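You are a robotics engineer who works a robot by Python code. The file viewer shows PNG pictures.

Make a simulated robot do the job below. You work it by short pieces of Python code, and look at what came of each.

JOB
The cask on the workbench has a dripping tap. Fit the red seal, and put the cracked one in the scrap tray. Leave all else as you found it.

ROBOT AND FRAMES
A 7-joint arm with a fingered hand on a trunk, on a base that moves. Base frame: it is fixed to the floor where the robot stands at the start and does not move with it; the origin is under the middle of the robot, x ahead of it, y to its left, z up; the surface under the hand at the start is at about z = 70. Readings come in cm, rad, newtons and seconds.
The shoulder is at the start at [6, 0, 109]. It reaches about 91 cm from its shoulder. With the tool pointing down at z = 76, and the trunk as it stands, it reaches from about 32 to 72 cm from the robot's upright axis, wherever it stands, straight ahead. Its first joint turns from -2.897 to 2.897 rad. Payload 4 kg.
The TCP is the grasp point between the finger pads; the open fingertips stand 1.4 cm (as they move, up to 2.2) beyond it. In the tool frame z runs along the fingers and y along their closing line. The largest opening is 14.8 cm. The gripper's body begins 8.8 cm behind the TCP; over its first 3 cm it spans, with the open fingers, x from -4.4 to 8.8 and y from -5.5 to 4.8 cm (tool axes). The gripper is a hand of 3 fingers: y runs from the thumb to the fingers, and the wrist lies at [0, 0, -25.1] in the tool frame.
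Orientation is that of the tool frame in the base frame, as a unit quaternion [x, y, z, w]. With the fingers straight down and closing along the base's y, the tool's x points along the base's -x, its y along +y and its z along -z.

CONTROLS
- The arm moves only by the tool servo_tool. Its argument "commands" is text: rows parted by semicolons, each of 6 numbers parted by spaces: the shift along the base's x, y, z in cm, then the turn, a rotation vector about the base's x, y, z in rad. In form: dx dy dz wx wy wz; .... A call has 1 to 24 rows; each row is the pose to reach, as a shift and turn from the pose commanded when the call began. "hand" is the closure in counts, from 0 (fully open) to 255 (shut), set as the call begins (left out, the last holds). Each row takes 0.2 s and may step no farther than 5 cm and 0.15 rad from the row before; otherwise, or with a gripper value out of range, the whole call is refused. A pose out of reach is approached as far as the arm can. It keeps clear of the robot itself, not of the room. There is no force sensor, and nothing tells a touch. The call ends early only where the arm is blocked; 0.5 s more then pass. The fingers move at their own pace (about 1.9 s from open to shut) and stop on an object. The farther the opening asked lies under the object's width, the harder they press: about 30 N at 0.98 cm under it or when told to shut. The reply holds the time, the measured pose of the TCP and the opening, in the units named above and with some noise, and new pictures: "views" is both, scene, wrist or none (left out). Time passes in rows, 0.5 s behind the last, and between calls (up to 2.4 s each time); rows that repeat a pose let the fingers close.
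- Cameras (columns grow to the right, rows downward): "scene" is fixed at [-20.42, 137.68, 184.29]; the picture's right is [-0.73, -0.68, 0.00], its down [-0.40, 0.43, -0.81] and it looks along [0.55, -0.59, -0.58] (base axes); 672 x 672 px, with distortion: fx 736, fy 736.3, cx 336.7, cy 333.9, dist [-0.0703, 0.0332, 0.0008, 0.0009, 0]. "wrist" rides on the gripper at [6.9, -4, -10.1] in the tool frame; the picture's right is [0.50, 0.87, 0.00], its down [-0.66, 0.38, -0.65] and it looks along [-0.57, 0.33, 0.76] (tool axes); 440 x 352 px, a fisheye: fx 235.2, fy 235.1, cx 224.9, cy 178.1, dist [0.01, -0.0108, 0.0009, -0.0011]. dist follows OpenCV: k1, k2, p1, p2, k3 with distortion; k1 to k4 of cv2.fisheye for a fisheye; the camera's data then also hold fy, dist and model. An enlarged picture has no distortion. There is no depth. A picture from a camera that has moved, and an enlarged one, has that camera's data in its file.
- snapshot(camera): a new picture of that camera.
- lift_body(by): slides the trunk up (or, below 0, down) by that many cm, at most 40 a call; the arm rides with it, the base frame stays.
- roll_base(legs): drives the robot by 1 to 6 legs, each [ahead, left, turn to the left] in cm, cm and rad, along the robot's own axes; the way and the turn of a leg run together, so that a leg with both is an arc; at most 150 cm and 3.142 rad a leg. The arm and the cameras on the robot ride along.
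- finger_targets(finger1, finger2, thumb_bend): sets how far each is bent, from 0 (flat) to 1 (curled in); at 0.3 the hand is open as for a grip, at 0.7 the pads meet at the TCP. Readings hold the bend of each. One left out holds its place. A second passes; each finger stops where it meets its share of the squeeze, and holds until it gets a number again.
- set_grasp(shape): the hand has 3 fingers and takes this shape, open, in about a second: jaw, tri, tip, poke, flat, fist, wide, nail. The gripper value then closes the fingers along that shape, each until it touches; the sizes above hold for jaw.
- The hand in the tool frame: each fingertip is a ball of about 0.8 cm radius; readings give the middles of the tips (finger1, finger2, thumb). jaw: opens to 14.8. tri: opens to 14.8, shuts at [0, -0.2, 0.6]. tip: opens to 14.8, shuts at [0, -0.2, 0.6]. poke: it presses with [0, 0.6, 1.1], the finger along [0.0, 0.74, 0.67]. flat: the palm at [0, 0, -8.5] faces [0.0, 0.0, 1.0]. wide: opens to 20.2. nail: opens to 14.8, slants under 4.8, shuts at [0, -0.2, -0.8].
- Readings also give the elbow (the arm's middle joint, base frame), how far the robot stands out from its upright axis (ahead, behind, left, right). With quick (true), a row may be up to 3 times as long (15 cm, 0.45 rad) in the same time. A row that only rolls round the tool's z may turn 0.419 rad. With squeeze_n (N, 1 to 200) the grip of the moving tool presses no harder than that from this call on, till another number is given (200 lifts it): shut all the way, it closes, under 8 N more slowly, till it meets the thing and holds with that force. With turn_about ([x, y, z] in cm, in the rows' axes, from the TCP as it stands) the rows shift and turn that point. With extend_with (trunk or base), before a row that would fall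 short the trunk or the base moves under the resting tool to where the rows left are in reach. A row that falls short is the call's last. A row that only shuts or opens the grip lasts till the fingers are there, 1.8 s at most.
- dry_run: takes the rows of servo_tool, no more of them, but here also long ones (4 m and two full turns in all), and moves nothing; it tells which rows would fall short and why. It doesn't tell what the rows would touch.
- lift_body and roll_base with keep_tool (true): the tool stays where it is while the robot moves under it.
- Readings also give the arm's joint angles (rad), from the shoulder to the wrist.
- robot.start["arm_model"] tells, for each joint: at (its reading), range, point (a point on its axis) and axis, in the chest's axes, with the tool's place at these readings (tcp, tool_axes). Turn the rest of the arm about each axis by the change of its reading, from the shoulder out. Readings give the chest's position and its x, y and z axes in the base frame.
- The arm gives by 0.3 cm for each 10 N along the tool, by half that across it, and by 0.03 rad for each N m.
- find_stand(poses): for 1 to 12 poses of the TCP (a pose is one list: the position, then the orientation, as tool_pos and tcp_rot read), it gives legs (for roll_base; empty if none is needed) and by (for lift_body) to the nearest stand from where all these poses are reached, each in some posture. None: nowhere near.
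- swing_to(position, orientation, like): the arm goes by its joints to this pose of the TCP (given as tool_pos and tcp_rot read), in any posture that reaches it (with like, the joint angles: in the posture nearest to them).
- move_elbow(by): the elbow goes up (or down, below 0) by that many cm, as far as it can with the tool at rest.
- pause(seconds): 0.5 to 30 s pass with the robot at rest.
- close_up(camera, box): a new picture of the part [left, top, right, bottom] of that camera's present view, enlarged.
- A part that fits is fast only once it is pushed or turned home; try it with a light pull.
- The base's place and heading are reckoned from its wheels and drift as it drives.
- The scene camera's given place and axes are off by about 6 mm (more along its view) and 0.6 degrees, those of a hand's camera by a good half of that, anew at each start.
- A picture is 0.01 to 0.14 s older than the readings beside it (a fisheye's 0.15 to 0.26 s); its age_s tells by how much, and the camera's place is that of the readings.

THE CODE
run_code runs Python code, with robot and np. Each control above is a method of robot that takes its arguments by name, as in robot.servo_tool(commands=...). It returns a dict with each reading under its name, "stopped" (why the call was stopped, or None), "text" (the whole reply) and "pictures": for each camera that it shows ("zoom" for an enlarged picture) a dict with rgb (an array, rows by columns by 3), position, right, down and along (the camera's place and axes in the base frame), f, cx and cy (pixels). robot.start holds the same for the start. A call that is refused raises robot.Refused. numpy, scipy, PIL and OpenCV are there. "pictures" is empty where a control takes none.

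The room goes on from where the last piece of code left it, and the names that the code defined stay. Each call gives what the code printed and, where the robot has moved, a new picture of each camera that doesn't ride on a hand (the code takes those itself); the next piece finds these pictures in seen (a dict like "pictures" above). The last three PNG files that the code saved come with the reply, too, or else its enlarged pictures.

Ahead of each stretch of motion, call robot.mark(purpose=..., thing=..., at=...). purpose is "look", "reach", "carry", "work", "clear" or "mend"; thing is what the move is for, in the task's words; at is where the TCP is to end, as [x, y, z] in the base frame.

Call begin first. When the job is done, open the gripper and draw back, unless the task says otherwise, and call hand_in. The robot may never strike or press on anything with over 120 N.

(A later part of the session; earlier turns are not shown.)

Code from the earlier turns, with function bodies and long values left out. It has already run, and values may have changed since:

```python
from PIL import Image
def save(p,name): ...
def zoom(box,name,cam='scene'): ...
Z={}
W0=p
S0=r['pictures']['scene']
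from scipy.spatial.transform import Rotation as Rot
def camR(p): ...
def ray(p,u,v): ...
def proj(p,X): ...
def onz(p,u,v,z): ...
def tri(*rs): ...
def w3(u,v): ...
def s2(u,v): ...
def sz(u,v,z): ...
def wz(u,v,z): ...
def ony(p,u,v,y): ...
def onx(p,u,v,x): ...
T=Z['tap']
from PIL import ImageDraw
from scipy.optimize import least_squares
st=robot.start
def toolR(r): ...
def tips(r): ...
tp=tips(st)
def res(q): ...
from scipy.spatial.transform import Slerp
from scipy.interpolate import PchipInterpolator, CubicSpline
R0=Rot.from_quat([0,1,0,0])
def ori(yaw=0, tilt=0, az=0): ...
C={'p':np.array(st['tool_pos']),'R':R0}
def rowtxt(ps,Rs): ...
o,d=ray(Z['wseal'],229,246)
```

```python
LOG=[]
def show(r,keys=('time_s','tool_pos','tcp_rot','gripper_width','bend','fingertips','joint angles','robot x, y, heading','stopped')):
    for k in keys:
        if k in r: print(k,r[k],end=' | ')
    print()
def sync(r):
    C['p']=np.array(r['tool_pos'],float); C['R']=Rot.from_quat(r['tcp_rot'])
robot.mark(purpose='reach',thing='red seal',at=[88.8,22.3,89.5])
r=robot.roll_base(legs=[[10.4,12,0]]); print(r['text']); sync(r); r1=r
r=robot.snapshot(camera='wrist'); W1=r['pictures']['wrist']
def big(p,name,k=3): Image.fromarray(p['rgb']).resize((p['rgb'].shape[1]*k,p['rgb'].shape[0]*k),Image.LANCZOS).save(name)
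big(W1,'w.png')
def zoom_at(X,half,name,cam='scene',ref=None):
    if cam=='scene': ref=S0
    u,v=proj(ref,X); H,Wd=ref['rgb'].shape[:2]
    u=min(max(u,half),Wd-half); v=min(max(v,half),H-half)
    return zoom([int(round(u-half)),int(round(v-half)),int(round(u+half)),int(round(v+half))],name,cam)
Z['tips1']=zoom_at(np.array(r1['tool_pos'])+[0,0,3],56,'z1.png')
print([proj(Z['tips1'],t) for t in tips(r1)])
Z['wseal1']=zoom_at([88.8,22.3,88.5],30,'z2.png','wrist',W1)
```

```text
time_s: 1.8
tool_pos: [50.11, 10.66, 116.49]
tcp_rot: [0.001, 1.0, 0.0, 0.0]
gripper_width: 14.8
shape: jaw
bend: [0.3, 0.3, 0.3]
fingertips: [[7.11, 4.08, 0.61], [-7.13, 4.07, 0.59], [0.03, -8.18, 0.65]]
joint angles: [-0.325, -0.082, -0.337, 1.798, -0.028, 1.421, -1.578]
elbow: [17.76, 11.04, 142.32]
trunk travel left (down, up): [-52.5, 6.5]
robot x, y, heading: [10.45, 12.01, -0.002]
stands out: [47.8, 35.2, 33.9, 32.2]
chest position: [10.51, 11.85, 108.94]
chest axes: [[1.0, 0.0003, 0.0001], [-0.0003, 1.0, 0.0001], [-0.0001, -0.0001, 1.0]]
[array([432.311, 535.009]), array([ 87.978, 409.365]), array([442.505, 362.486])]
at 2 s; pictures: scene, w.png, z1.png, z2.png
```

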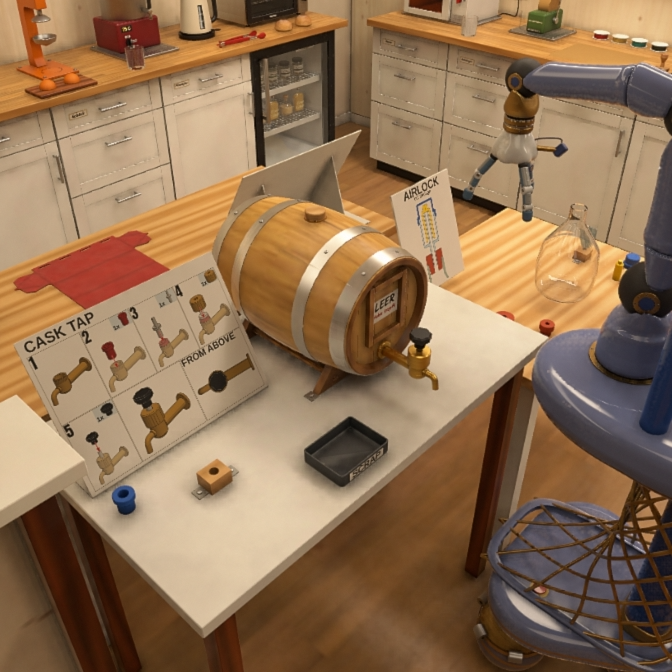

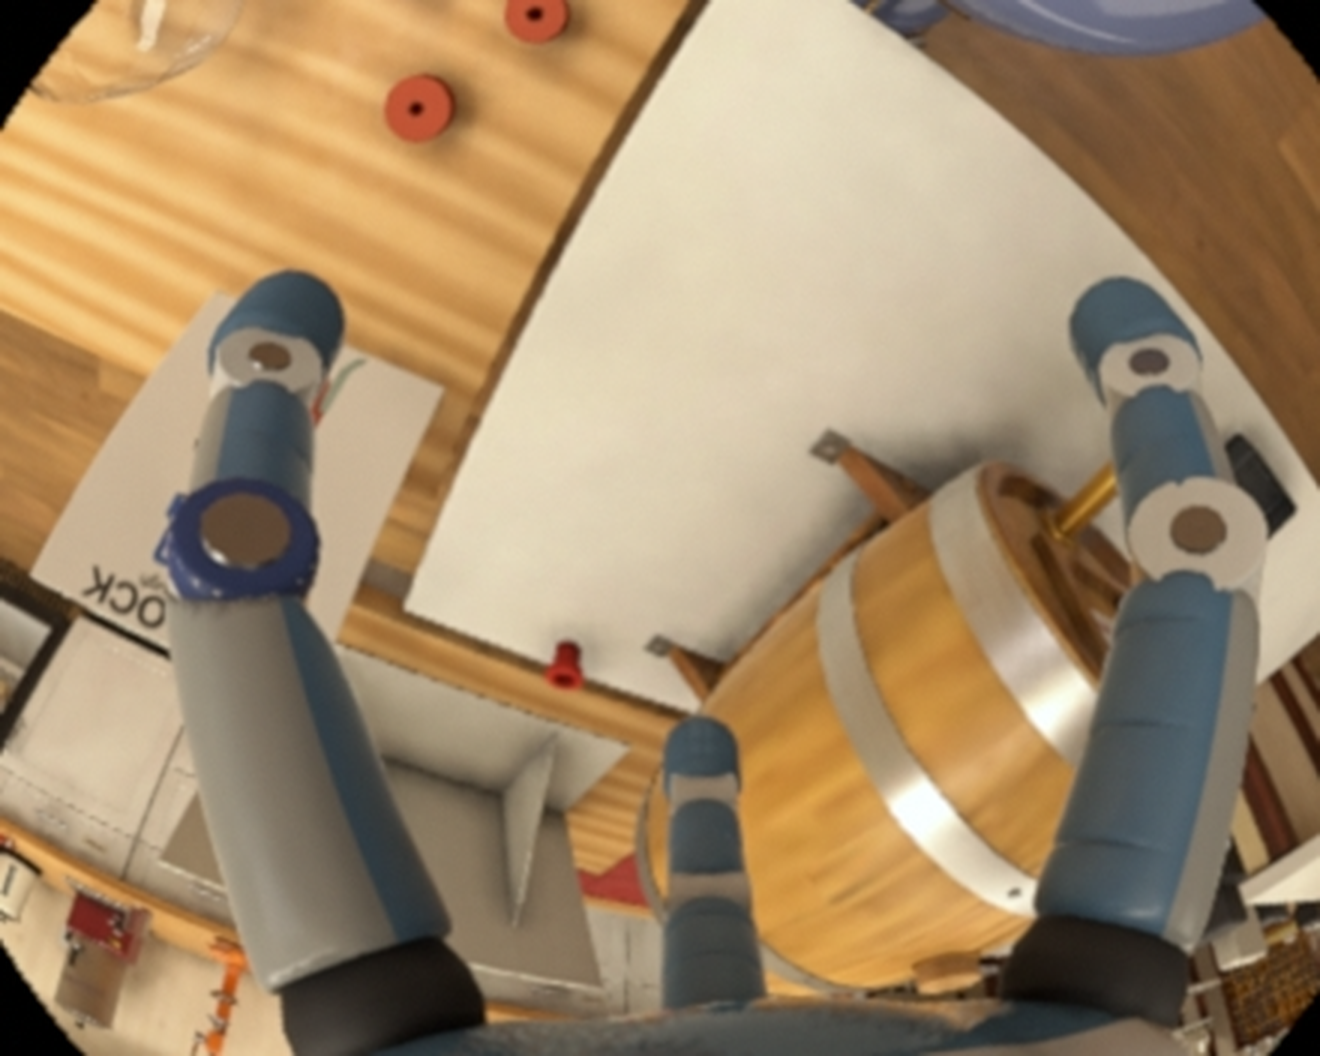

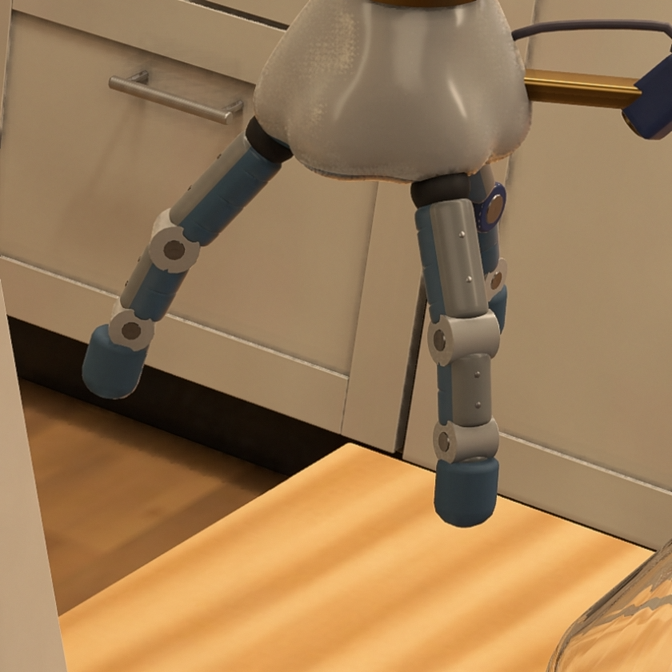

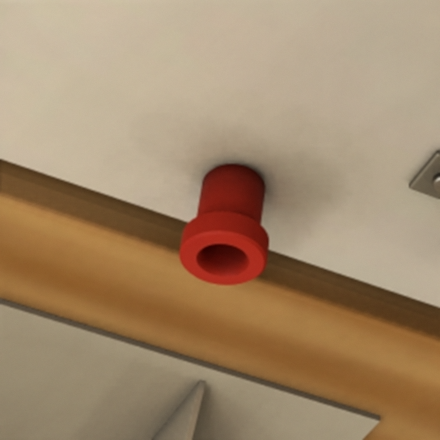

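```python
def d3(u,v): return ((u+.5)/3-.5,(v+.5)/3-.5)
def d2(u,v): return ((u+.5)/2-.5,(v+.5)/2-.5)
OBS=[]   # (cam, pic, uv, landmark name or point (stand frame), sigma px, stand)
def ob(cam,p,uv,lm,sig,stand=0): OBS.append((cam,p,np.array(uv,float),lm,sig,stand))
ob('w',W0,d3(826,194),'FR',.6);ob('s',Z['red'],(468,403),'FR',3)
ob('w',W0,d3(491,708),'BR',.6);ob('w',W1,d3(405,607),'BR',.6,1)
ob('w',W0,d3(862,594),'footR',.6);ob('w',W1,d3(829,446),'footR',.6,1)
ob('w',W0,d3(496,150),'b1',.4);ob('s',Z['red'],(462,321),'b1',2)
ob('w',W0,d3(503,286),'b2',.4);ob('w',W1,d3(416,108),'b2',.4,1);ob('s',Z['red'],(205,280),'b2',3)
ob('w',W0,d3(615,205),'b3',.4);ob('w',W1,d3(535,13),'b3',.4,1)
ob('w',Z['wseal'],(229,246),'seal',1.5);ob('w',Z['wseal1'],(223,258),'seal',1.5,1)
ob('w',W0,d3(522,520),'AB',.6);ob('w',W1,d3(443,387),'AB',.6,1);ob('s',Z['air'],(484,566),'AB',3)
ob('w',W0,d3(998,953),'riv',.6);ob('w',W1,d3(1015,891),'riv',.6,1)
ob('s',Z['tips0'],(492,503),tp[0],4,0);ob('s',Z['tips0'],(121,380),tp[1],4,0)
t1=tips(r1);ob('s',Z['tips1'],(466,500),t1[0],4,1);ob('s',Z['tips1'],(110,373),t1[1],4,1)
ob('s',S0,d2(406,1258),'FL',.7);ob('s',S0,d2(621,791),'footL',.7)
STANDS={0:None,1:(np.array([10.45,12.0]),.25,.003)}
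PLANE=['FR','BR','FL']   # on the bench top
PLANE2=['footR','footL']
EXTRA=[]
CAL={'s':np.zeros(6),'w':np.zeros(6),'st':{0:np.zeros(3)},'lm':{}}
def fix(p,cam,cal=None):
    cal=cal or CAL; c=cal[cam]; q=dict(p); M=camR(p)
    u,_,vt=np.linalg.svd(M); M=u@vt
    q['position']=np.array(p['position'])+M@c[:3]; M2=M@Rot.from_rotvec(c[3:]).as_matrix()
    q['right'],q['down'],q['along']=M2.T
    return q
def s2w(X,s,cal):
    if s==0: return np.array(X,float)
    dx,dy,th=cal['st'][s]; c=STANDS[s][0]; X=np.array(X,float); v=X[:2]-c
    return np.array([c[0]+dx+np.cos(th)*v[0]-np.sin(th)*v[1],c[1]+dy+np.sin(th)*v[0]+np.cos(th)*v[1],X[2]])
def w2s(X,s,cal=None):
    cal=cal or CAL
    if s==0: return np.array(X,float)
    dx,dy,th=cal['st'][s]; c=STANDS[s][0]; X=np.array(X,float); v=X[:2]-c-[dx,dy]
    return np.array([c[0]+np.cos(th)*v[0]+np.sin(th)*v[1],c[1]-np.sin(th)*v[0]+np.cos(th)*v[1],X[2]])
def bundle(verbose=True):
    names=sorted({o[3] for o in OBS if isinstance(o[3],str)}); sts=[s for s in STANDS if s]
    x0=list(CAL['s'])+list(CAL['w'])
    for s in sts: x0+=list(CAL['st'].get(s,np.zeros(3)))
    for n in names:
        if n in CAL['lm']: x0+=list(CAL['lm'][n]); continue
        rs=[ray(fix(o[1],o[0]),*o[2]) for o in OBS if isinstance(o[3],str) and o[3]==n]
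        x0+=list(tri(*rs)[0]) if len(rs)>1 else list(rs[0][0]+rs[0][1]*(86-rs[0][0][2])/rs[0][1][2])
    x0.append(CAL.get('zt',86.))
    def un(x):
        cal={'s':x[:6],'w':x[6:12],'st':{0:np.zeros(3)},'lm':{}};i=12
        for s in sts: cal['st'][s]=x[i:i+3];i+=3
        for n in names: cal['lm'][n]=x[i:i+3];i+=3
        cal['zt']=x[i]
        return cal
    def f(x,parts=False):
        cal=un(x); out=[]
        for cam,p,uv,lm,sig,s in OBS:
            if isinstance(lm,str): X=cal['lm'][lm] if cam=='s' else w2s(cal['lm'][lm],s,cal)
            else: X=s2w(lm,s,cal) if cam=='s' else lm
            out.append((proj(fix(p,cam,cal),X)-uv)/sig)
        if parts: return out
        out+= [cal['s']/np.array([.5,.5,1.,.008,.008,.008]),cal['w']/np.array([.3,.3,.5,.005,.005,.005])]
        for s in sts: out.append(cal['st'][s]/np.array([STANDS[s][1],STANDS[s][1],STANDS[s][2]]))
        out.append([(cal['lm'][n][2]-cal['zt'])/.1 for n in PLANE]+[(cal['lm'][n][2]-cal['zt']-.35)/.1 for n in PLANE2])
        for e in EXTRA: out.append(np.atleast_1d(e(cal)))
        return np.concatenate(out)
    s=least_squares(f,np.array(x0),loss='soft_l1',f_scale=2.,x_scale='jac')
    CAL.update(un(s.x)); cov=np.linalg.pinv(s.jac.T@s.jac); SD=un(np.sqrt(np.diag(cov)))
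    if verbose:
        print('scene',CAL['s'],'\nwrist',CAL['w'],SD['w'],'\nstands',CAL['st'],'zt',CAL['zt'],SD['zt'],'cost',s.cost)
        for n in names: print(n,CAL['lm'][n],SD['lm'][n])
        for o,e in zip(OBS,f(s.x,True)):
            if np.abs(e).max()>2: print('  big',o[0],o[3],o[2],e)
bundle()
```

```text
scene [ 0.104  0.183  0.636 -0.007 -0.004 -0.002] 
wrist [-0.06  -0.161 -0.061 -0.002 -0.002  0.007] [0.29  0.25  0.309 0.004 0.005 0.005] 
stands {0: array([0., 0., 0.]), 1: array([-0.232, -0.138,  0.   ])} zt 85.14869782065482 0.33997048189780665 cost 97.78812606784304
AB [64.594  1.644 88.914] [0.599 0.569 0.498]
BR [93.48   7.416 85.159] [0.694 0.417 0.354]
FL [ 36.164 106.477  85.149] [0.58  0.573 0.354]
FR [36.39   7.143 85.134] [0.241 0.322 0.325]
b1 [ 46.085 -12.426  74.173] [0.289 0.411 0.435]
b2 [55.927 -7.511 74.183] [0.329 0.399 0.432]
b3 [46.022 -2.606 74.156] [0.294 0.365 0.618]
footL [61.436 58.529 85.499] [0.553 0.46  0.354]
footR [61.167 29.454 85.503] [0.394 0.405 0.354]
riv [ 64.543  39.956 115.099] [1.217 1.741 0.683]
seal [90.398 22.624 89.117] [0.805 0.474 0.631]
  big w AB [173.667 173.   ] [6.918 1.236]
  big w AB [147.333 128.667] [-10.757 -30.65 ]
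  big s AB [484. 566.] [-2.825 -0.079]
  big s [ 57.248  14.716 115.9  ] [110. 373.] [2.057 0.12 ]
at 2 s; pictures: none, as the robot has not moved
```

```python
OBS=[o for o in OBS if not (isinstance(o[3],str) and o[3]=='AB' and o[0]=='s')]
bundle()
seal=w2s(CAL['lm']['seal'],1); print('seal top in stand 1',seal)
Sf=fix(S0,'s'); ycask=(CAL['lm']['footL'][1]+CAL['lm']['footR'][1])/2; print(ycask)
for n,(u,v) in dict(knobtop=(333,170),nuttop=(325,272),flange=(115,270),spout=(421,503)).items(): print(n,ony(fix(T,'s'),u,v,ycask))
print('bung',ony(Sf,315,212,ycask),'airlock board top',onz(fix(W1,'w'),*d3(30,578),100),onz(fix(W1,'w'),*d3(443,387),70.6))
for tilt in (17,20,23):
    r=robot.dry_run(commands=rowtxt([seal+[0,0,-.3],seal+[-2,0,6]],[ori(0,tilt,14)]*2)); print(tilt,r['text'])
```

```text
scene [ 0.099  0.186  0.925 -0.006 -0.005  0.   ] 
wrist [-0.045  0.033  0.013 -0.001 -0.002  0.006] [0.289 0.245 0.319 0.004 0.005 0.005] 
stands {0: array([0., 0., 0.]), 1: array([-0.158, -0.017,  0.001])} zt 85.12298427410498 0.34206033201245445 cost 5.668217378343256
AB [77.78   3.31  74.006] [0.823 0.401 1.02 ]
BR [93.773  7.638 85.126] [0.704 0.413 0.356]
FL [ 36.451 106.338  85.123] [0.575 0.583 0.356]
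FR [36.519  7.211 85.122] [0.236 0.318 0.328]
b1 [ 46.226 -12.383  74.17 ] [0.286 0.409 0.441]
b2 [56.113 -7.398 74.2  ] [0.329 0.397 0.437]
b3 [46.29  -2.513 73.672] [0.292 0.362 0.627]
footL [61.666 58.379 85.473] [0.554 0.459 0.356]
footR [61.363 29.677 85.47 ] [0.393 0.406 0.356]
riv [ 64.898  40.466 115.026] [1.214 1.743 0.689]
seal [91.304 23.136 88.6  ] [0.811 0.473 0.636]
seal top in stand 1 [91.473 23.08  88.6  ]
44.028415267912884
knobtop [ 45.822  44.028 101.246]
nuttop [45.817 44.028 97.173]
flange [54.481 44.028 92.741]
spout [41.28  44.028 90.037]
bung [ 73.56   44.028 117.251] airlock board top [ 91.3   -22.538 100.   ] [80.16   3.054 70.6  ]
17 would fall short: row 1, 2 (row 1: the arm is stretched; short by 3.1 cm and 0.017 rad; no clear posture reaches the last pose from here; it does with the base 10.0 cm ahead and 0.0 to the left; it does with the tool turned by [0.0, -0.262, -0.017] rad about the base axes; with extend_with the robot looks for a place from which the rows are in reach)
fingertips at the last pose, as now bent (base frame): [[82.8, 27.3, 92.4], [96.4, 27.2, 96.4], [89.8, 15.0, 93.5]]
20 would fall short: row 1 (row 1: the arm is stretched; short by 1.2 cm and 0.0 rad; another posture of the arm reaches the last pose; with extend_with the robot looks for a place from which the rows are in reach)
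fingertips at the last pose, as now bent (base frame): [[82.9, 27.3, 92.1], [96.3, 27.2, 96.8], [89.8, 15.0, 93.4]]
23 every row is in reach
fingertips at the last pose, as now bent (base frame): [[83.1, 27.4, 91.8], [96.2, 27.1, 97.2], [89.9, 15.0, 93.3]]
at 2 s; pictures: scene
```

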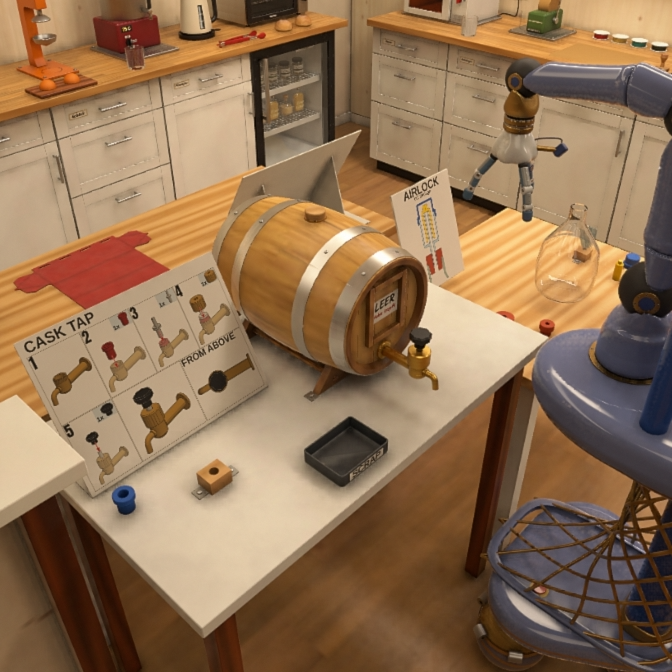

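```python
def plan(wps,v=4.2,w=0.13,ramp=2.5,minrows=1,roll=False):
    P=[C['p']]+[np.array(a,float) for a,b in wps]; Rs=[C['R']]+[b for a,b in wps]
    seg=[max(np.linalg.norm(P[i+1]-P[i])/v,(Rs[i+1]*Rs[i].inv()).magnitude()/w,1e-3) for i in range(len(P)-1)]
    s=np.r_[0,np.cumsum(seg)]; sp=PchipInterpolator(s,np.array(P)) if len(P)>2 else (lambda t:np.array([np.interp(t,s,np.array(P)[:,k]) for k in range(3)]).T)
    sl=Slerp(s,Rot.concatenate(Rs))
    tt=np.linspace(0,s[-1],400); pp=sp(tt); rr=sl(tt)
    ds=np.maximum(np.linalg.norm(np.diff(pp,axis=0),axis=1)/v,(rr[1:]*rr[:-1].inv()).magnitude()/w)+1e-9
    L=np.r_[0,np.cumsum(ds)]
    n=max(minrows,int(np.ceil(L[-1])))
    while True:
        k=np.arange(n)+.5; wt=np.minimum(1,np.minimum(k,n-k)/ramp+.15) if ramp else np.ones(n)
        if L[-1]/wt.sum()*wt.max()<=1.0: break
        n+=1
    t=np.interp(np.cumsum(wt)/wt.sum()*L[-1],L,tt); t[-1]=s[-1]; t=np.minimum(t,s[-1])
    return [np.array(x) for x in sp(t)],[sl(x) for x in t]
def send(ps,Rs,**kw):
    r=None
    for i in range(0,len(ps),24):
        a,b=ps[i:i+24],Rs[i:i+24]
        r=robot.servo_tool(commands=rowtxt(a,b),**kw); kw.pop('hand',None)
        C['p'],C['R']=np.array(a[-1]),b[-1]; LOG.append(r)
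        if r['stopped']: print('STOPPED',r['text']); return r
    e=np.array(r['tool_pos'])-C['p']; er=(Rot.from_quat(r['tcp_rot'])*C['R'].inv()).as_rotvec()
    print('rows',len(ps),'err',e,er); show(r); return r
def go(wps,v=4.2,w=0.13,ramp=2.5,minrows=1,dry=False,**kw):
    ps,Rs=plan(wps,v,w,ramp,minrows)
    if dry: print(len(ps),robot.dry_run(commands=rowtxt(ps[:24],Rs[:24]))['text']); return
    return send(ps,Rs,**kw)
def cnt(wd): return int(round(255*(1-wd/14.8)))
def grip(hand,**kw): return send([C['p']],[C['R']],hand=hand,**kw)
def wsnap(name='w.png'):
    p=robot.snapshot(camera='wrist')['pictures']['wrist']
    if name: big(p,name)
    return p
Rg=ori(0,24,14); zax=Rg.apply([0,0,1]); G=seal+[0,0,0.05]
pre=G-8.5*zax
robot.mark(purpose='reach',thing='red seal',at=list(map(float,G)))
r2=go([([74,17.5,107],ori(0,16,14)),(pre,Rg)],hand=cnt(6.0))
W2=wsnap()
Z['wseal2']=zoom_at(seal,45,'z1.png','wrist',W2)
print(proj(fix(Z['wseal2'],'w'),seal))
```

```text
rows 13 err [-0.128 -0.044  0.115] [0.001 0.001 0.004]
time_s 4.9 | tool_pos [87.99, 22.2, 96.53] | tcp_rot [-0.002, 0.978, 0.051, 0.201] | gripper_width 5.95 | bend [0.54, 0.54, 0.54] | fingertips [[3.27, 1.89, 0.6], [-3.2, 1.95, 0.56], [-0.02, -3.83, 0.62]] | joint angles [-0.218, 0.991, -0.229, 0.86, 0.305, 0.901, -1.583] | robot x, y, heading [10.43, 11.98, -0.002] | stopped None | 
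[221.653 233.338]
at 5 s; pictures: scene, w.png, z1.png
```

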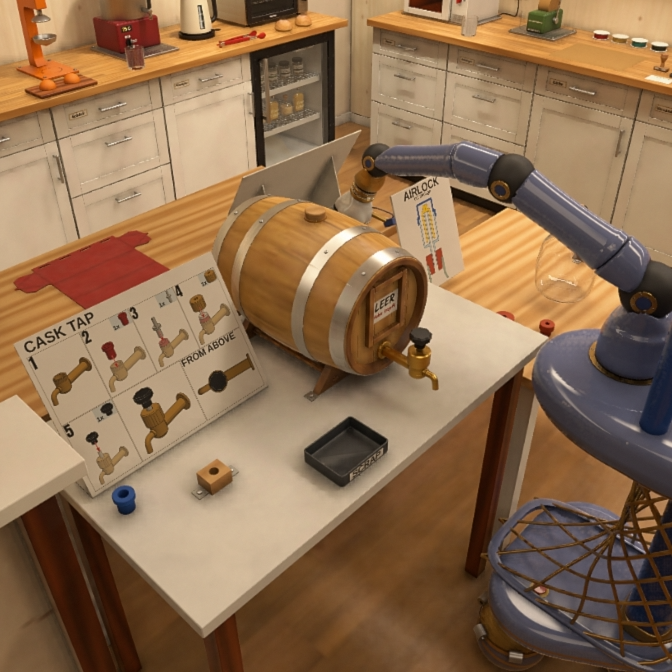

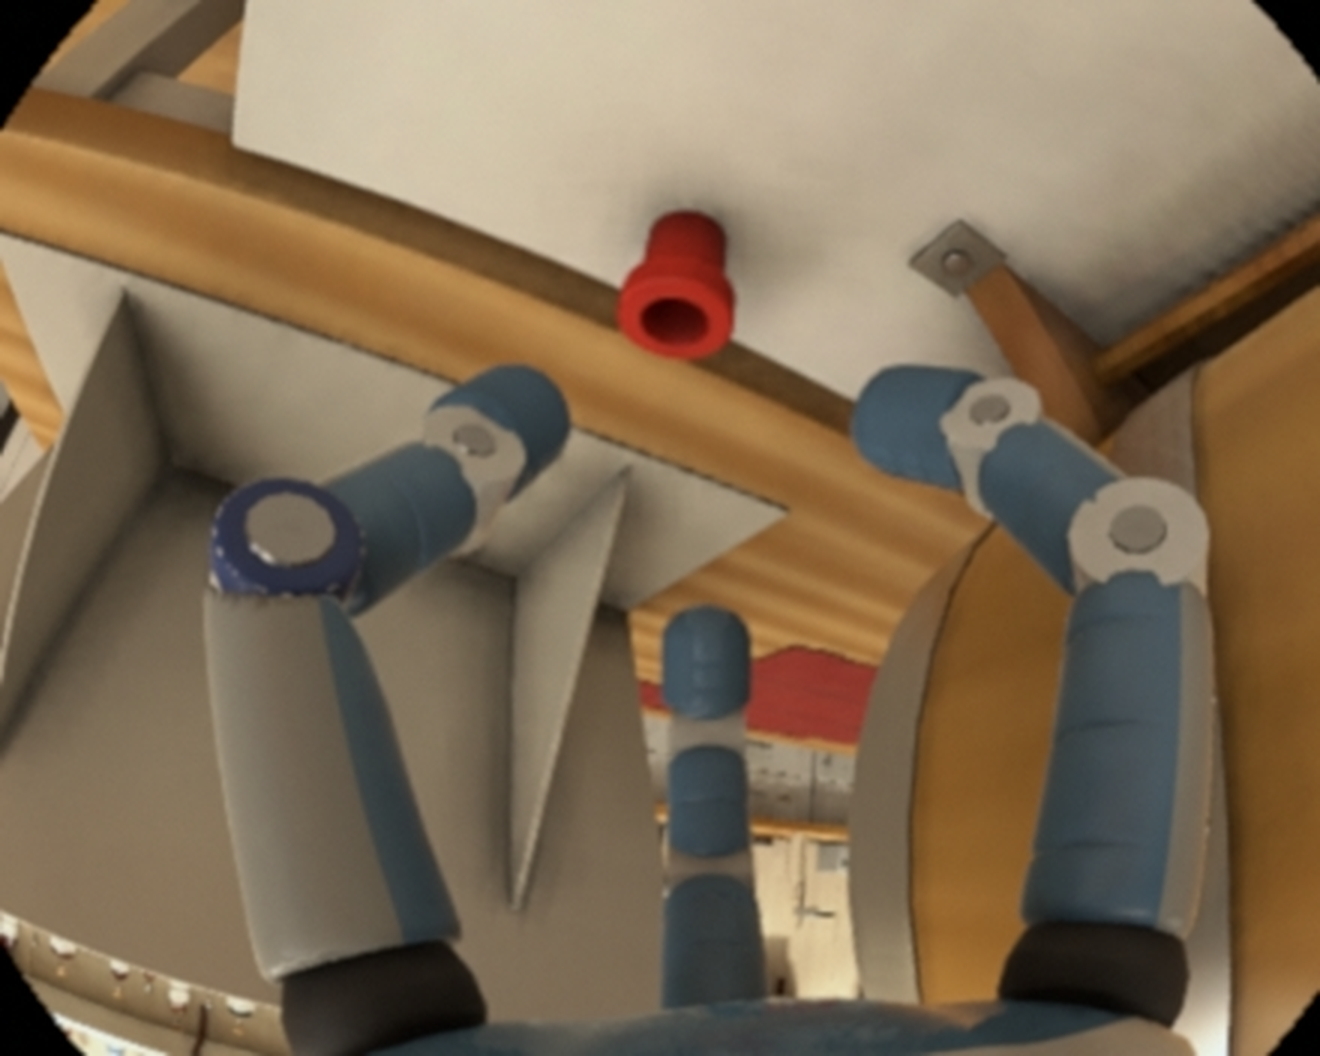

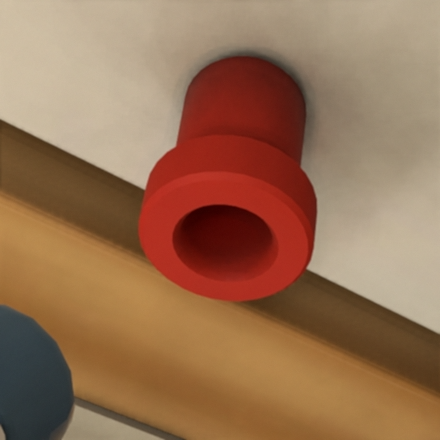

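```python
def tight(p,u,v,half,name):
    z=zoom([int(round(u-half)),int(round(v-half)),int(round(u+half)),int(round(v+half))],name,'wrist')
    Image.fromarray(z['rgb']).resize((880,880),Image.LANCZOS).save(name); return z
Z['t2th']=tight(W2,170,140,30,'z1.png');Z['t2f1']=tight(W2,303,140,30,'z2.png');Z['t2f2']=tight(W2,235,218,30,'z3.png')
t2=tips(r2)
for k,t in zip(['t2f1','t2f2','t2th'],t2): print(k,proj(Z[k],t)*2+.5,Z[k]['f'],Z[k]['cx'],Z[k]['cy'])
```

```text
t2f1 [170.439 392.434] 1455.3 -301.9 478.8
t2f2 [293.328 272.77 ] 1641.4 145.8 -68.3
t2th [329.297 367.239] 1557.9 605.1 489.7
at 5 s; pictures: z1.png, z2.png, z3.png
```

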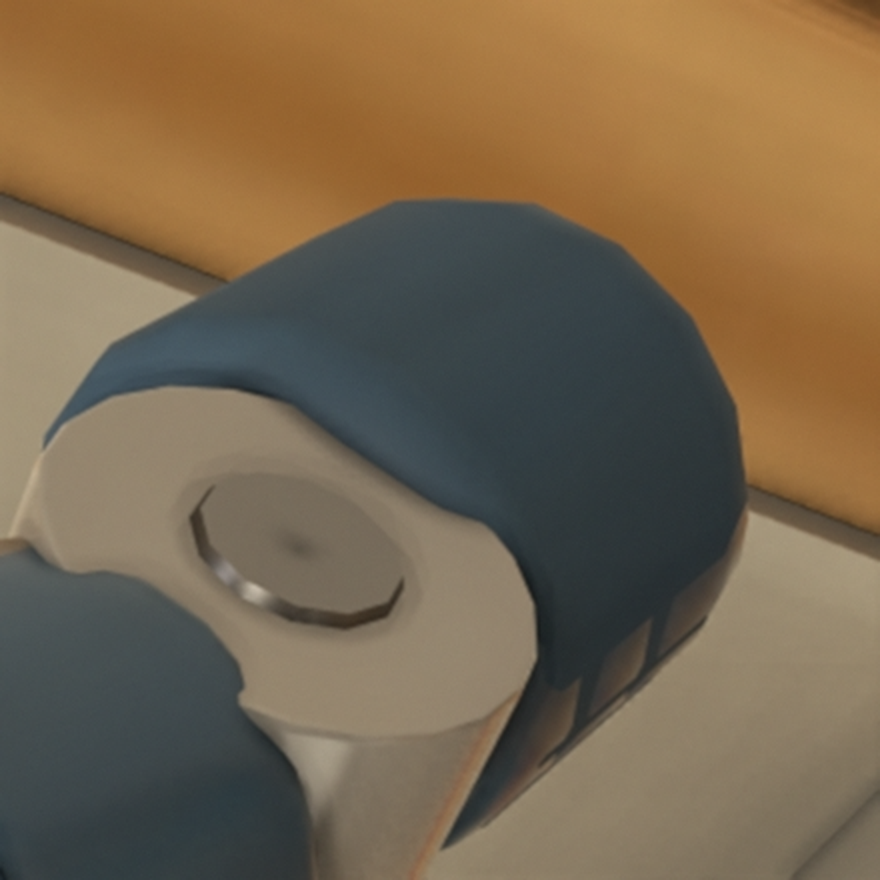

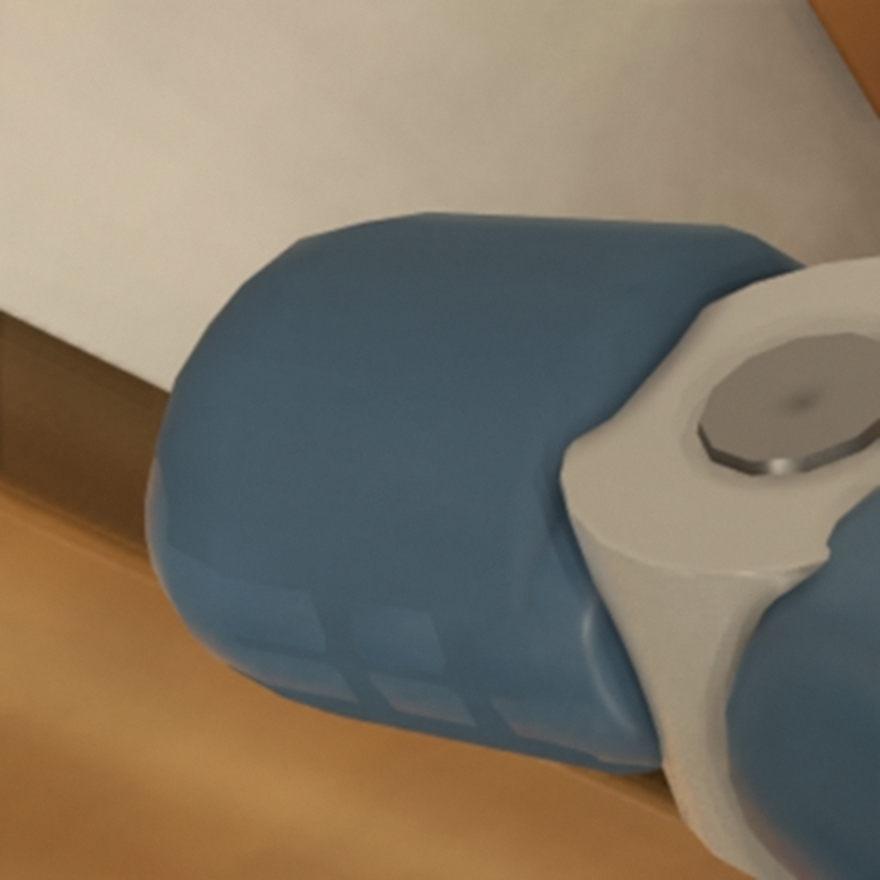

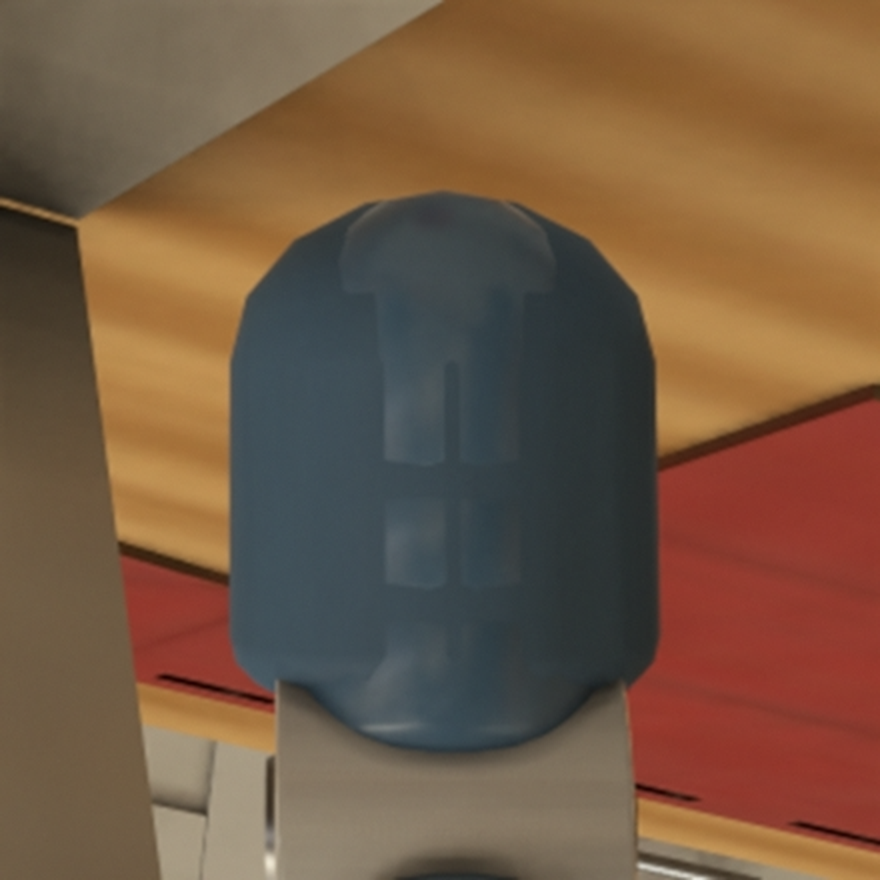

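```python
ob('w',Z['t2f1'],d2(347,503),t2[0],6,1);ob('w',Z['t2f2'],d2(445,360),t2[1],4,1);ob('w',Z['t2th'],d2(543,470),t2[2],8,1)
ob('w',Z['wf2'],(208,158),tp[1],4,0)
ob('w',Z['wseal2'],(226,240.5),'seal',1.5,1)
ob('w',W2,d3(233,146),'BR',.6,1)
ob('w',W2,d3(956,262),'footR2',.6,1);ob('w',W1,d3(659,645),'footR2',.6,1);PLANE2.append('footR2')
ob('w',W2,d3(788,511),'bb',.7,1);ob('w',W1,d3(630,746),'bb',.7,1)
import inspect
bundle()
seal=w2s(CAL['lm']['seal'],1); print('seal top',seal)
q=fix(Z['wseal2'],'w')
def circ(c,r,n=72,R=None):
    a=np.linspace(0,2*np.pi,n); P=np.c_[r*np.cos(a),r*np.sin(a),0*a]
    return np.array(c)+(P if R is None else P@R.T)
def overlay(p,curves,name,k=2,cols=('lime','cyan','yellow','magenta','white','orange')):
    im=Image.fromarray(p['rgb']).resize((p['rgb'].shape[1]*k,p['rgb'].shape[0]*k),Image.LANCZOS); d=ImageDraw.Draw(im)
    for i,cv in enumerate(curves):
        for X in np.atleast_2d(cv):
            u,v=(proj(p,X)+.5)*k-.5; d.ellipse([u-1,v-1,u+1,v+1],fill=cols[i%len(cols)])
    im.save(name)
zt=CAL['zt']
overlay(q,[circ(seal,.95),circ(seal+[0,0,-.1],1.6),circ(seal+[0,0,-1.0],1.6),circ([seal[0],seal[1],zt+.1],1.2)],'z1.png')
```

```text
scene [ 0.124  0.306  1.096 -0.005 -0.004 -0.001] 
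wrist [-0.697 -0.513 -0.048 -0.006 -0.003  0.001] [0.038 0.042 0.097 0.002 0.002 0.003] 
stands {0: array([0., 0., 0.]), 1: array([-0.16 ,  0.03 ,  0.001])} zt 84.69664591121965 0.18070642704272413 cost 14.648982045325091
AB [78.039  2.651 73.931] [0.737 0.183 0.963]
BR [94.796  7.091 84.698] [0.239 0.141 0.182]
FL [ 36.569 106.095  84.697] [0.509 0.54  0.207]
FR [36.74   6.497 84.685] [0.141 0.162 0.183]
b1 [ 46.563 -13.187  73.683] [0.161 0.197 0.312]
b2 [56.484 -8.161 73.738] [0.184 0.177 0.322]
b3 [46.579 -3.273 73.318] [0.177 0.169 0.559]
bb [101.884  34.127  86.167] [1.113 0.781 0.749]
footL [61.918 57.996 85.047] [0.429 0.418 0.207]
footR [61.598 29.13  85.05 ] [0.206 0.236 0.206]
footR2 [86.751 29.516 85.055] [0.189 0.217 0.2  ]
riv [ 64.582  39.463 114.959] [1.126 1.682 0.545]
seal [90.988 22.347 88.896] [0.428 0.242 0.41 ]
seal top [91.157 22.247 88.896]
at 5 s; pictures: z1.png
```

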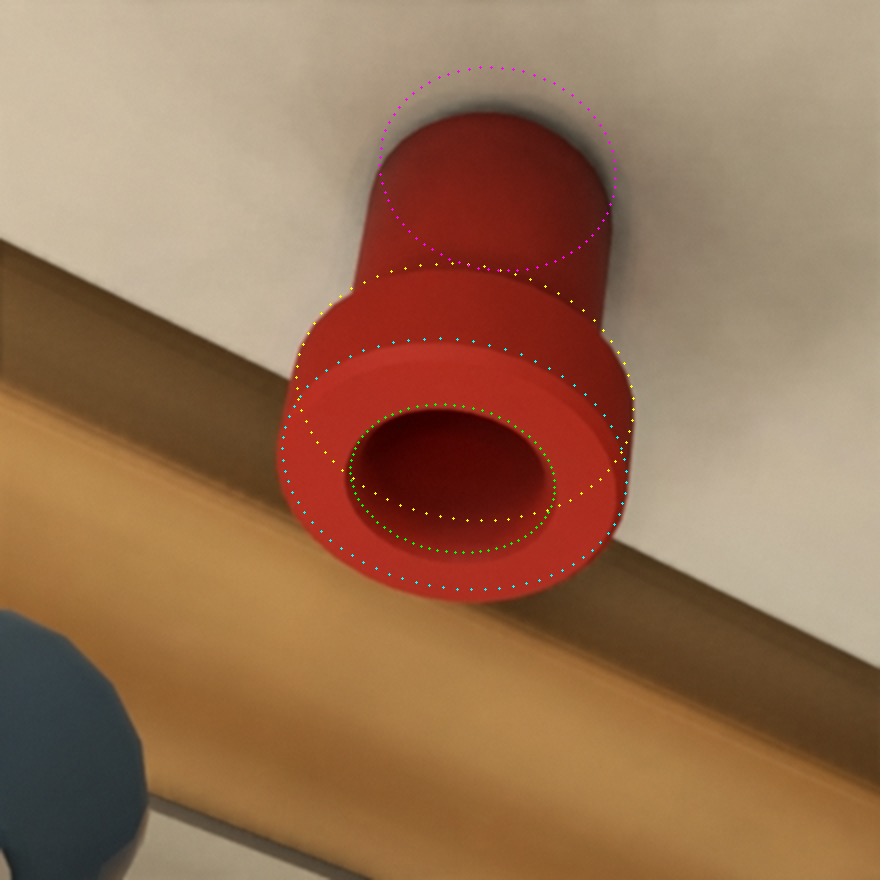

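```python
hole=[(345,478),(380,420),(440,407),(510,425),(556,490),(530,545),(465,561),(390,541)]
outer=[(277,455),(305,535),(380,586),(470,602),(560,583),(615,535)]
topin=[(330,385),(430,362),(530,385),(600,445)]
lowedge=[(320,308),(365,280),(440,267),(520,279),(590,325)]
base=[(385,163),(430,124),(487,112),(550,128),(600,175)]
def rad(q,pts,c,z): return np.array([np.hypot(*(onz(q,*d2(u,v),z)[:2]-c)) for u,v in pts])
for ztt in (84.5,84.7,84.9,85.1):
    def f(x):
        c=x[:2];H,rh,rf,hf,rs=x[2:]
        return np.r_[rad(q,hole,c,ztt+H)-rh,rad(q,outer,c,ztt+H-.05)-rf+.05,rad(q,lowedge,c,ztt+H-hf)-rf,rad(q,base,c,ztt+.1)-rs+.03]
    s=least_squares(f,[91.5,22.4,3.6,1,1.6,1,1.2]); print(ztt,s.x,np.abs(s.fun).max())
```

```text
84.5 [91.788 22.5    3.845  1.038  1.767  0.974  1.267] 0.04819497385627036
84.7 [91.63  22.433  3.803  1.026  1.748  0.962  1.253] 0.04775490848814501
84.9 [91.472 22.367  3.76   1.014  1.728  0.949  1.239] 0.047314577558554616
85.1 [91.315 22.3    3.718  1.003  1.709  0.937  1.225] 0.04687398820382449
at 5 s; pictures: none, as the robot has not moved
```

```python
zt=84.75; seal=np.array([91.59,22.42,zt+3.8])
G=seal+[0,0,-.5-.15]-.6*zax
print(G)
Gc=G+[.1,.03,-.08]
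print(robot.dry_run(commands=rowtxt([Gc],[Rg]))['text'])
r3=go([(Gc,Rg)],v=2.2)
W3=wsnap()
Z['wseal3']=zoom_at(seal,60,'z1.png','wrist',W3)
q=fix(Z['wseal3'],'w')
overlay(q,[circ(seal,1.02),circ(seal+[0,0,-.1],1.74),circ(seal+[0,0,-.96],1.74),circ([seal[0],seal[1],zt+.1],1.22),tips(r3)],'z1.png')
print(tips(r3))
```

```text
[91.353 22.361 88.448]
every row is in reach
fingertips at the last pose, as now bent (base frame): [[88.7, 24.4, 86.8], [94.6, 24.3, 89.3], [91.8, 18.7, 87.5]]
rows 6 err [-0.143 -0.051  0.002] [0.001 0.001 0.004]
time_s 6.6 | tool_pos [91.31, 22.34, 88.37] | tcp_rot [-0.002, 0.978, 0.051, 0.201] | gripper_width 5.95 | bend [0.54, 0.54, 0.54] | fingertips [[3.27, 1.89, 0.6], [-3.2, 1.95, 0.56], [-0.02, -3.83, 0.62]] | joint angles [-0.178, 1.267, -0.209, 0.555, 0.298, 0.92, -1.552] | robot x, y, heading [10.43, 11.98, -0.002] | stopped None | 
[[88.494 24.335 86.722]
 [94.424 24.283 89.311]
 [91.666 18.592 87.432]]
at 7 s; pictures: scene, w.png, z1.png
```

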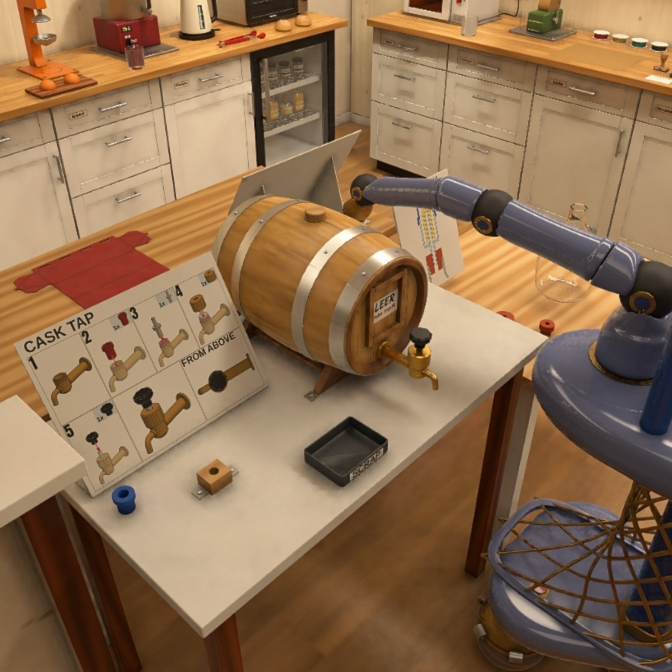

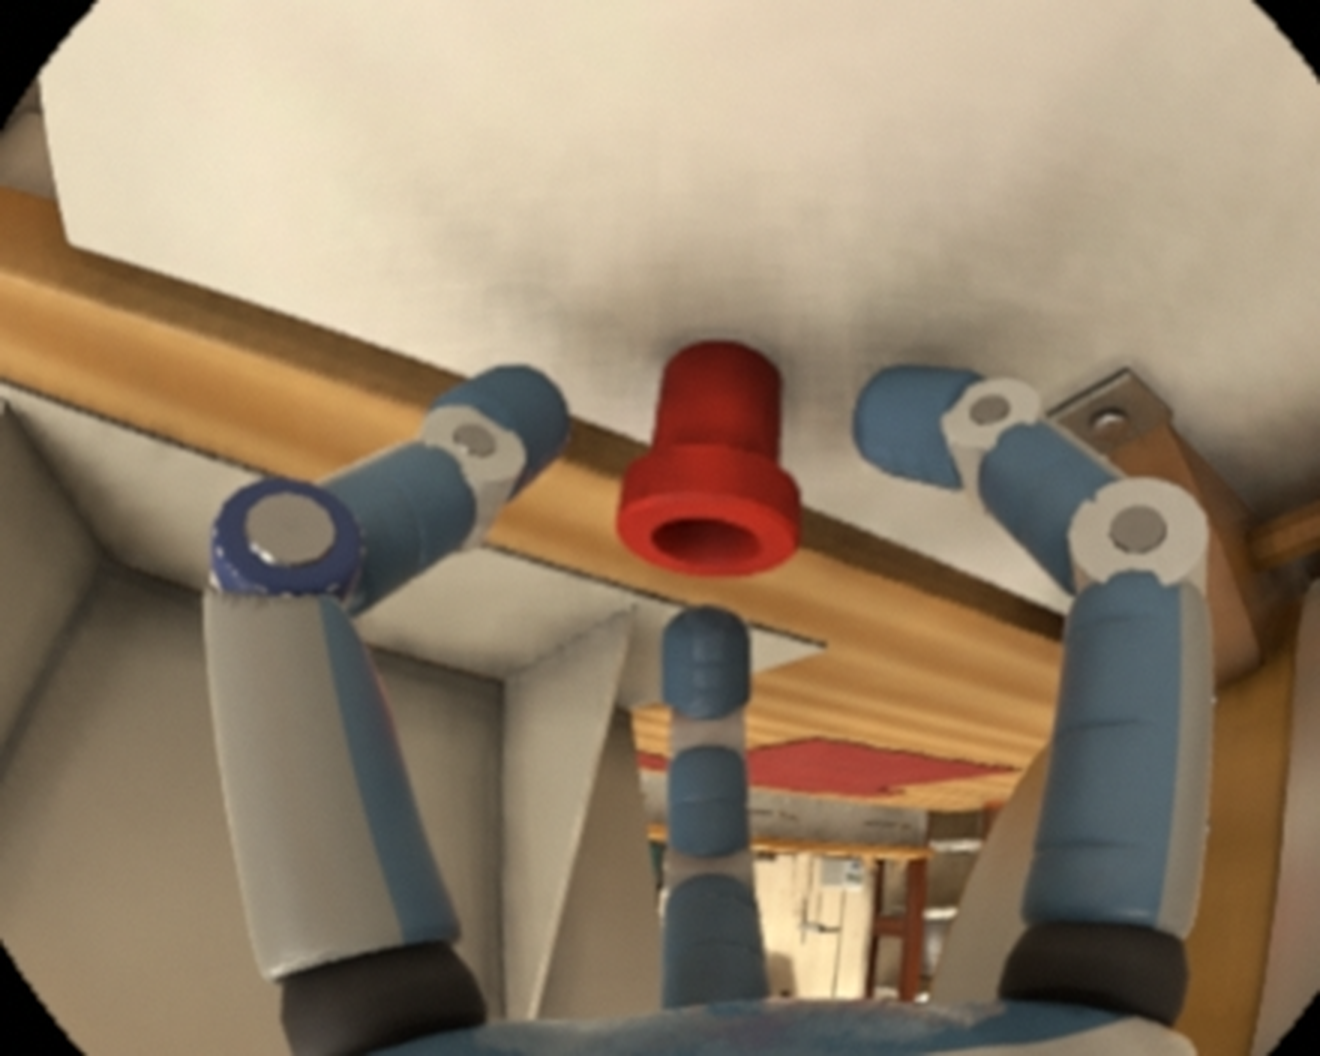

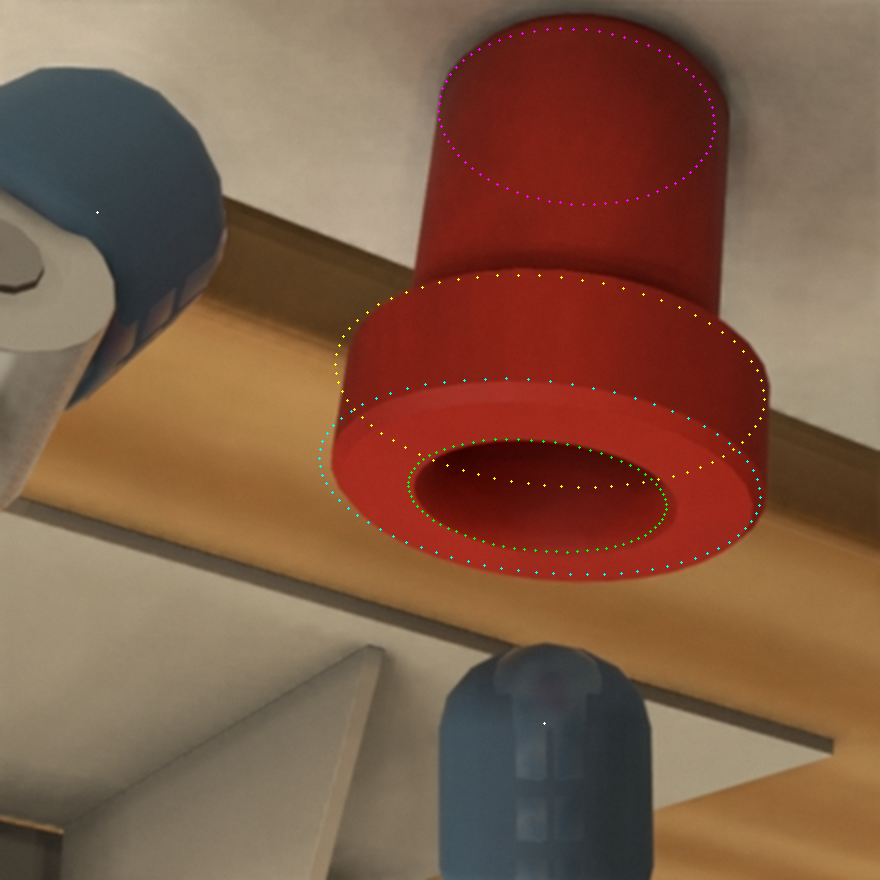

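```python
Z['wseal3q']=q
ob('w',Z['wseal3'],d2(545,494),'seal',1.5,1)
ob('w',W3,d3(69,243),'BR',.7,1);ob('w',W3,d3(827,646),'bb',.7,1);ob('w',W3,d3(1108,420),'footR2',.8,1)
r4=grip(255,squeeze_n=8)
W4=wsnap(None)
Z['wseal4']=zoom_at(seal+[0,0,-.8],62,'z1.png','wrist',W4)
q=fix(Z['wseal4'],'w')
overlay(q,[circ(seal,1.02),circ(seal+[0,0,-.1],1.74),circ(seal+[0,0,-.96],1.74),circ([seal[0],seal[1],zt+.1],1.22),tips(r4)],'z1.png')
print(tips(r4))
```

```text
rows 1 err [-0.133 -0.051  0.022] [0.001 0.001 0.004]
time_s 8.3 | tool_pos [91.32, 22.34, 88.39] | tcp_rot [-0.002, 0.978, 0.051, 0.201] | gripper_width 2.66 | bend [0.62, 0.64, 0.63] | fingertips [[1.97, 1.14, 0.52], [-1.76, 0.94, 0.59], [0.02, -1.91, 0.58]] | joint angles [-0.178, 1.267, -0.209, 0.557, 0.298, 0.918, -1.552] | robot x, y, heading [10.43, 11.98, -0.002] | stopped None | 
[[89.686 23.559 87.252]
 [93.147 23.305 88.636]
 [91.576 20.499 87.663]]
at 8 s; pictures: scene, z1.png
```

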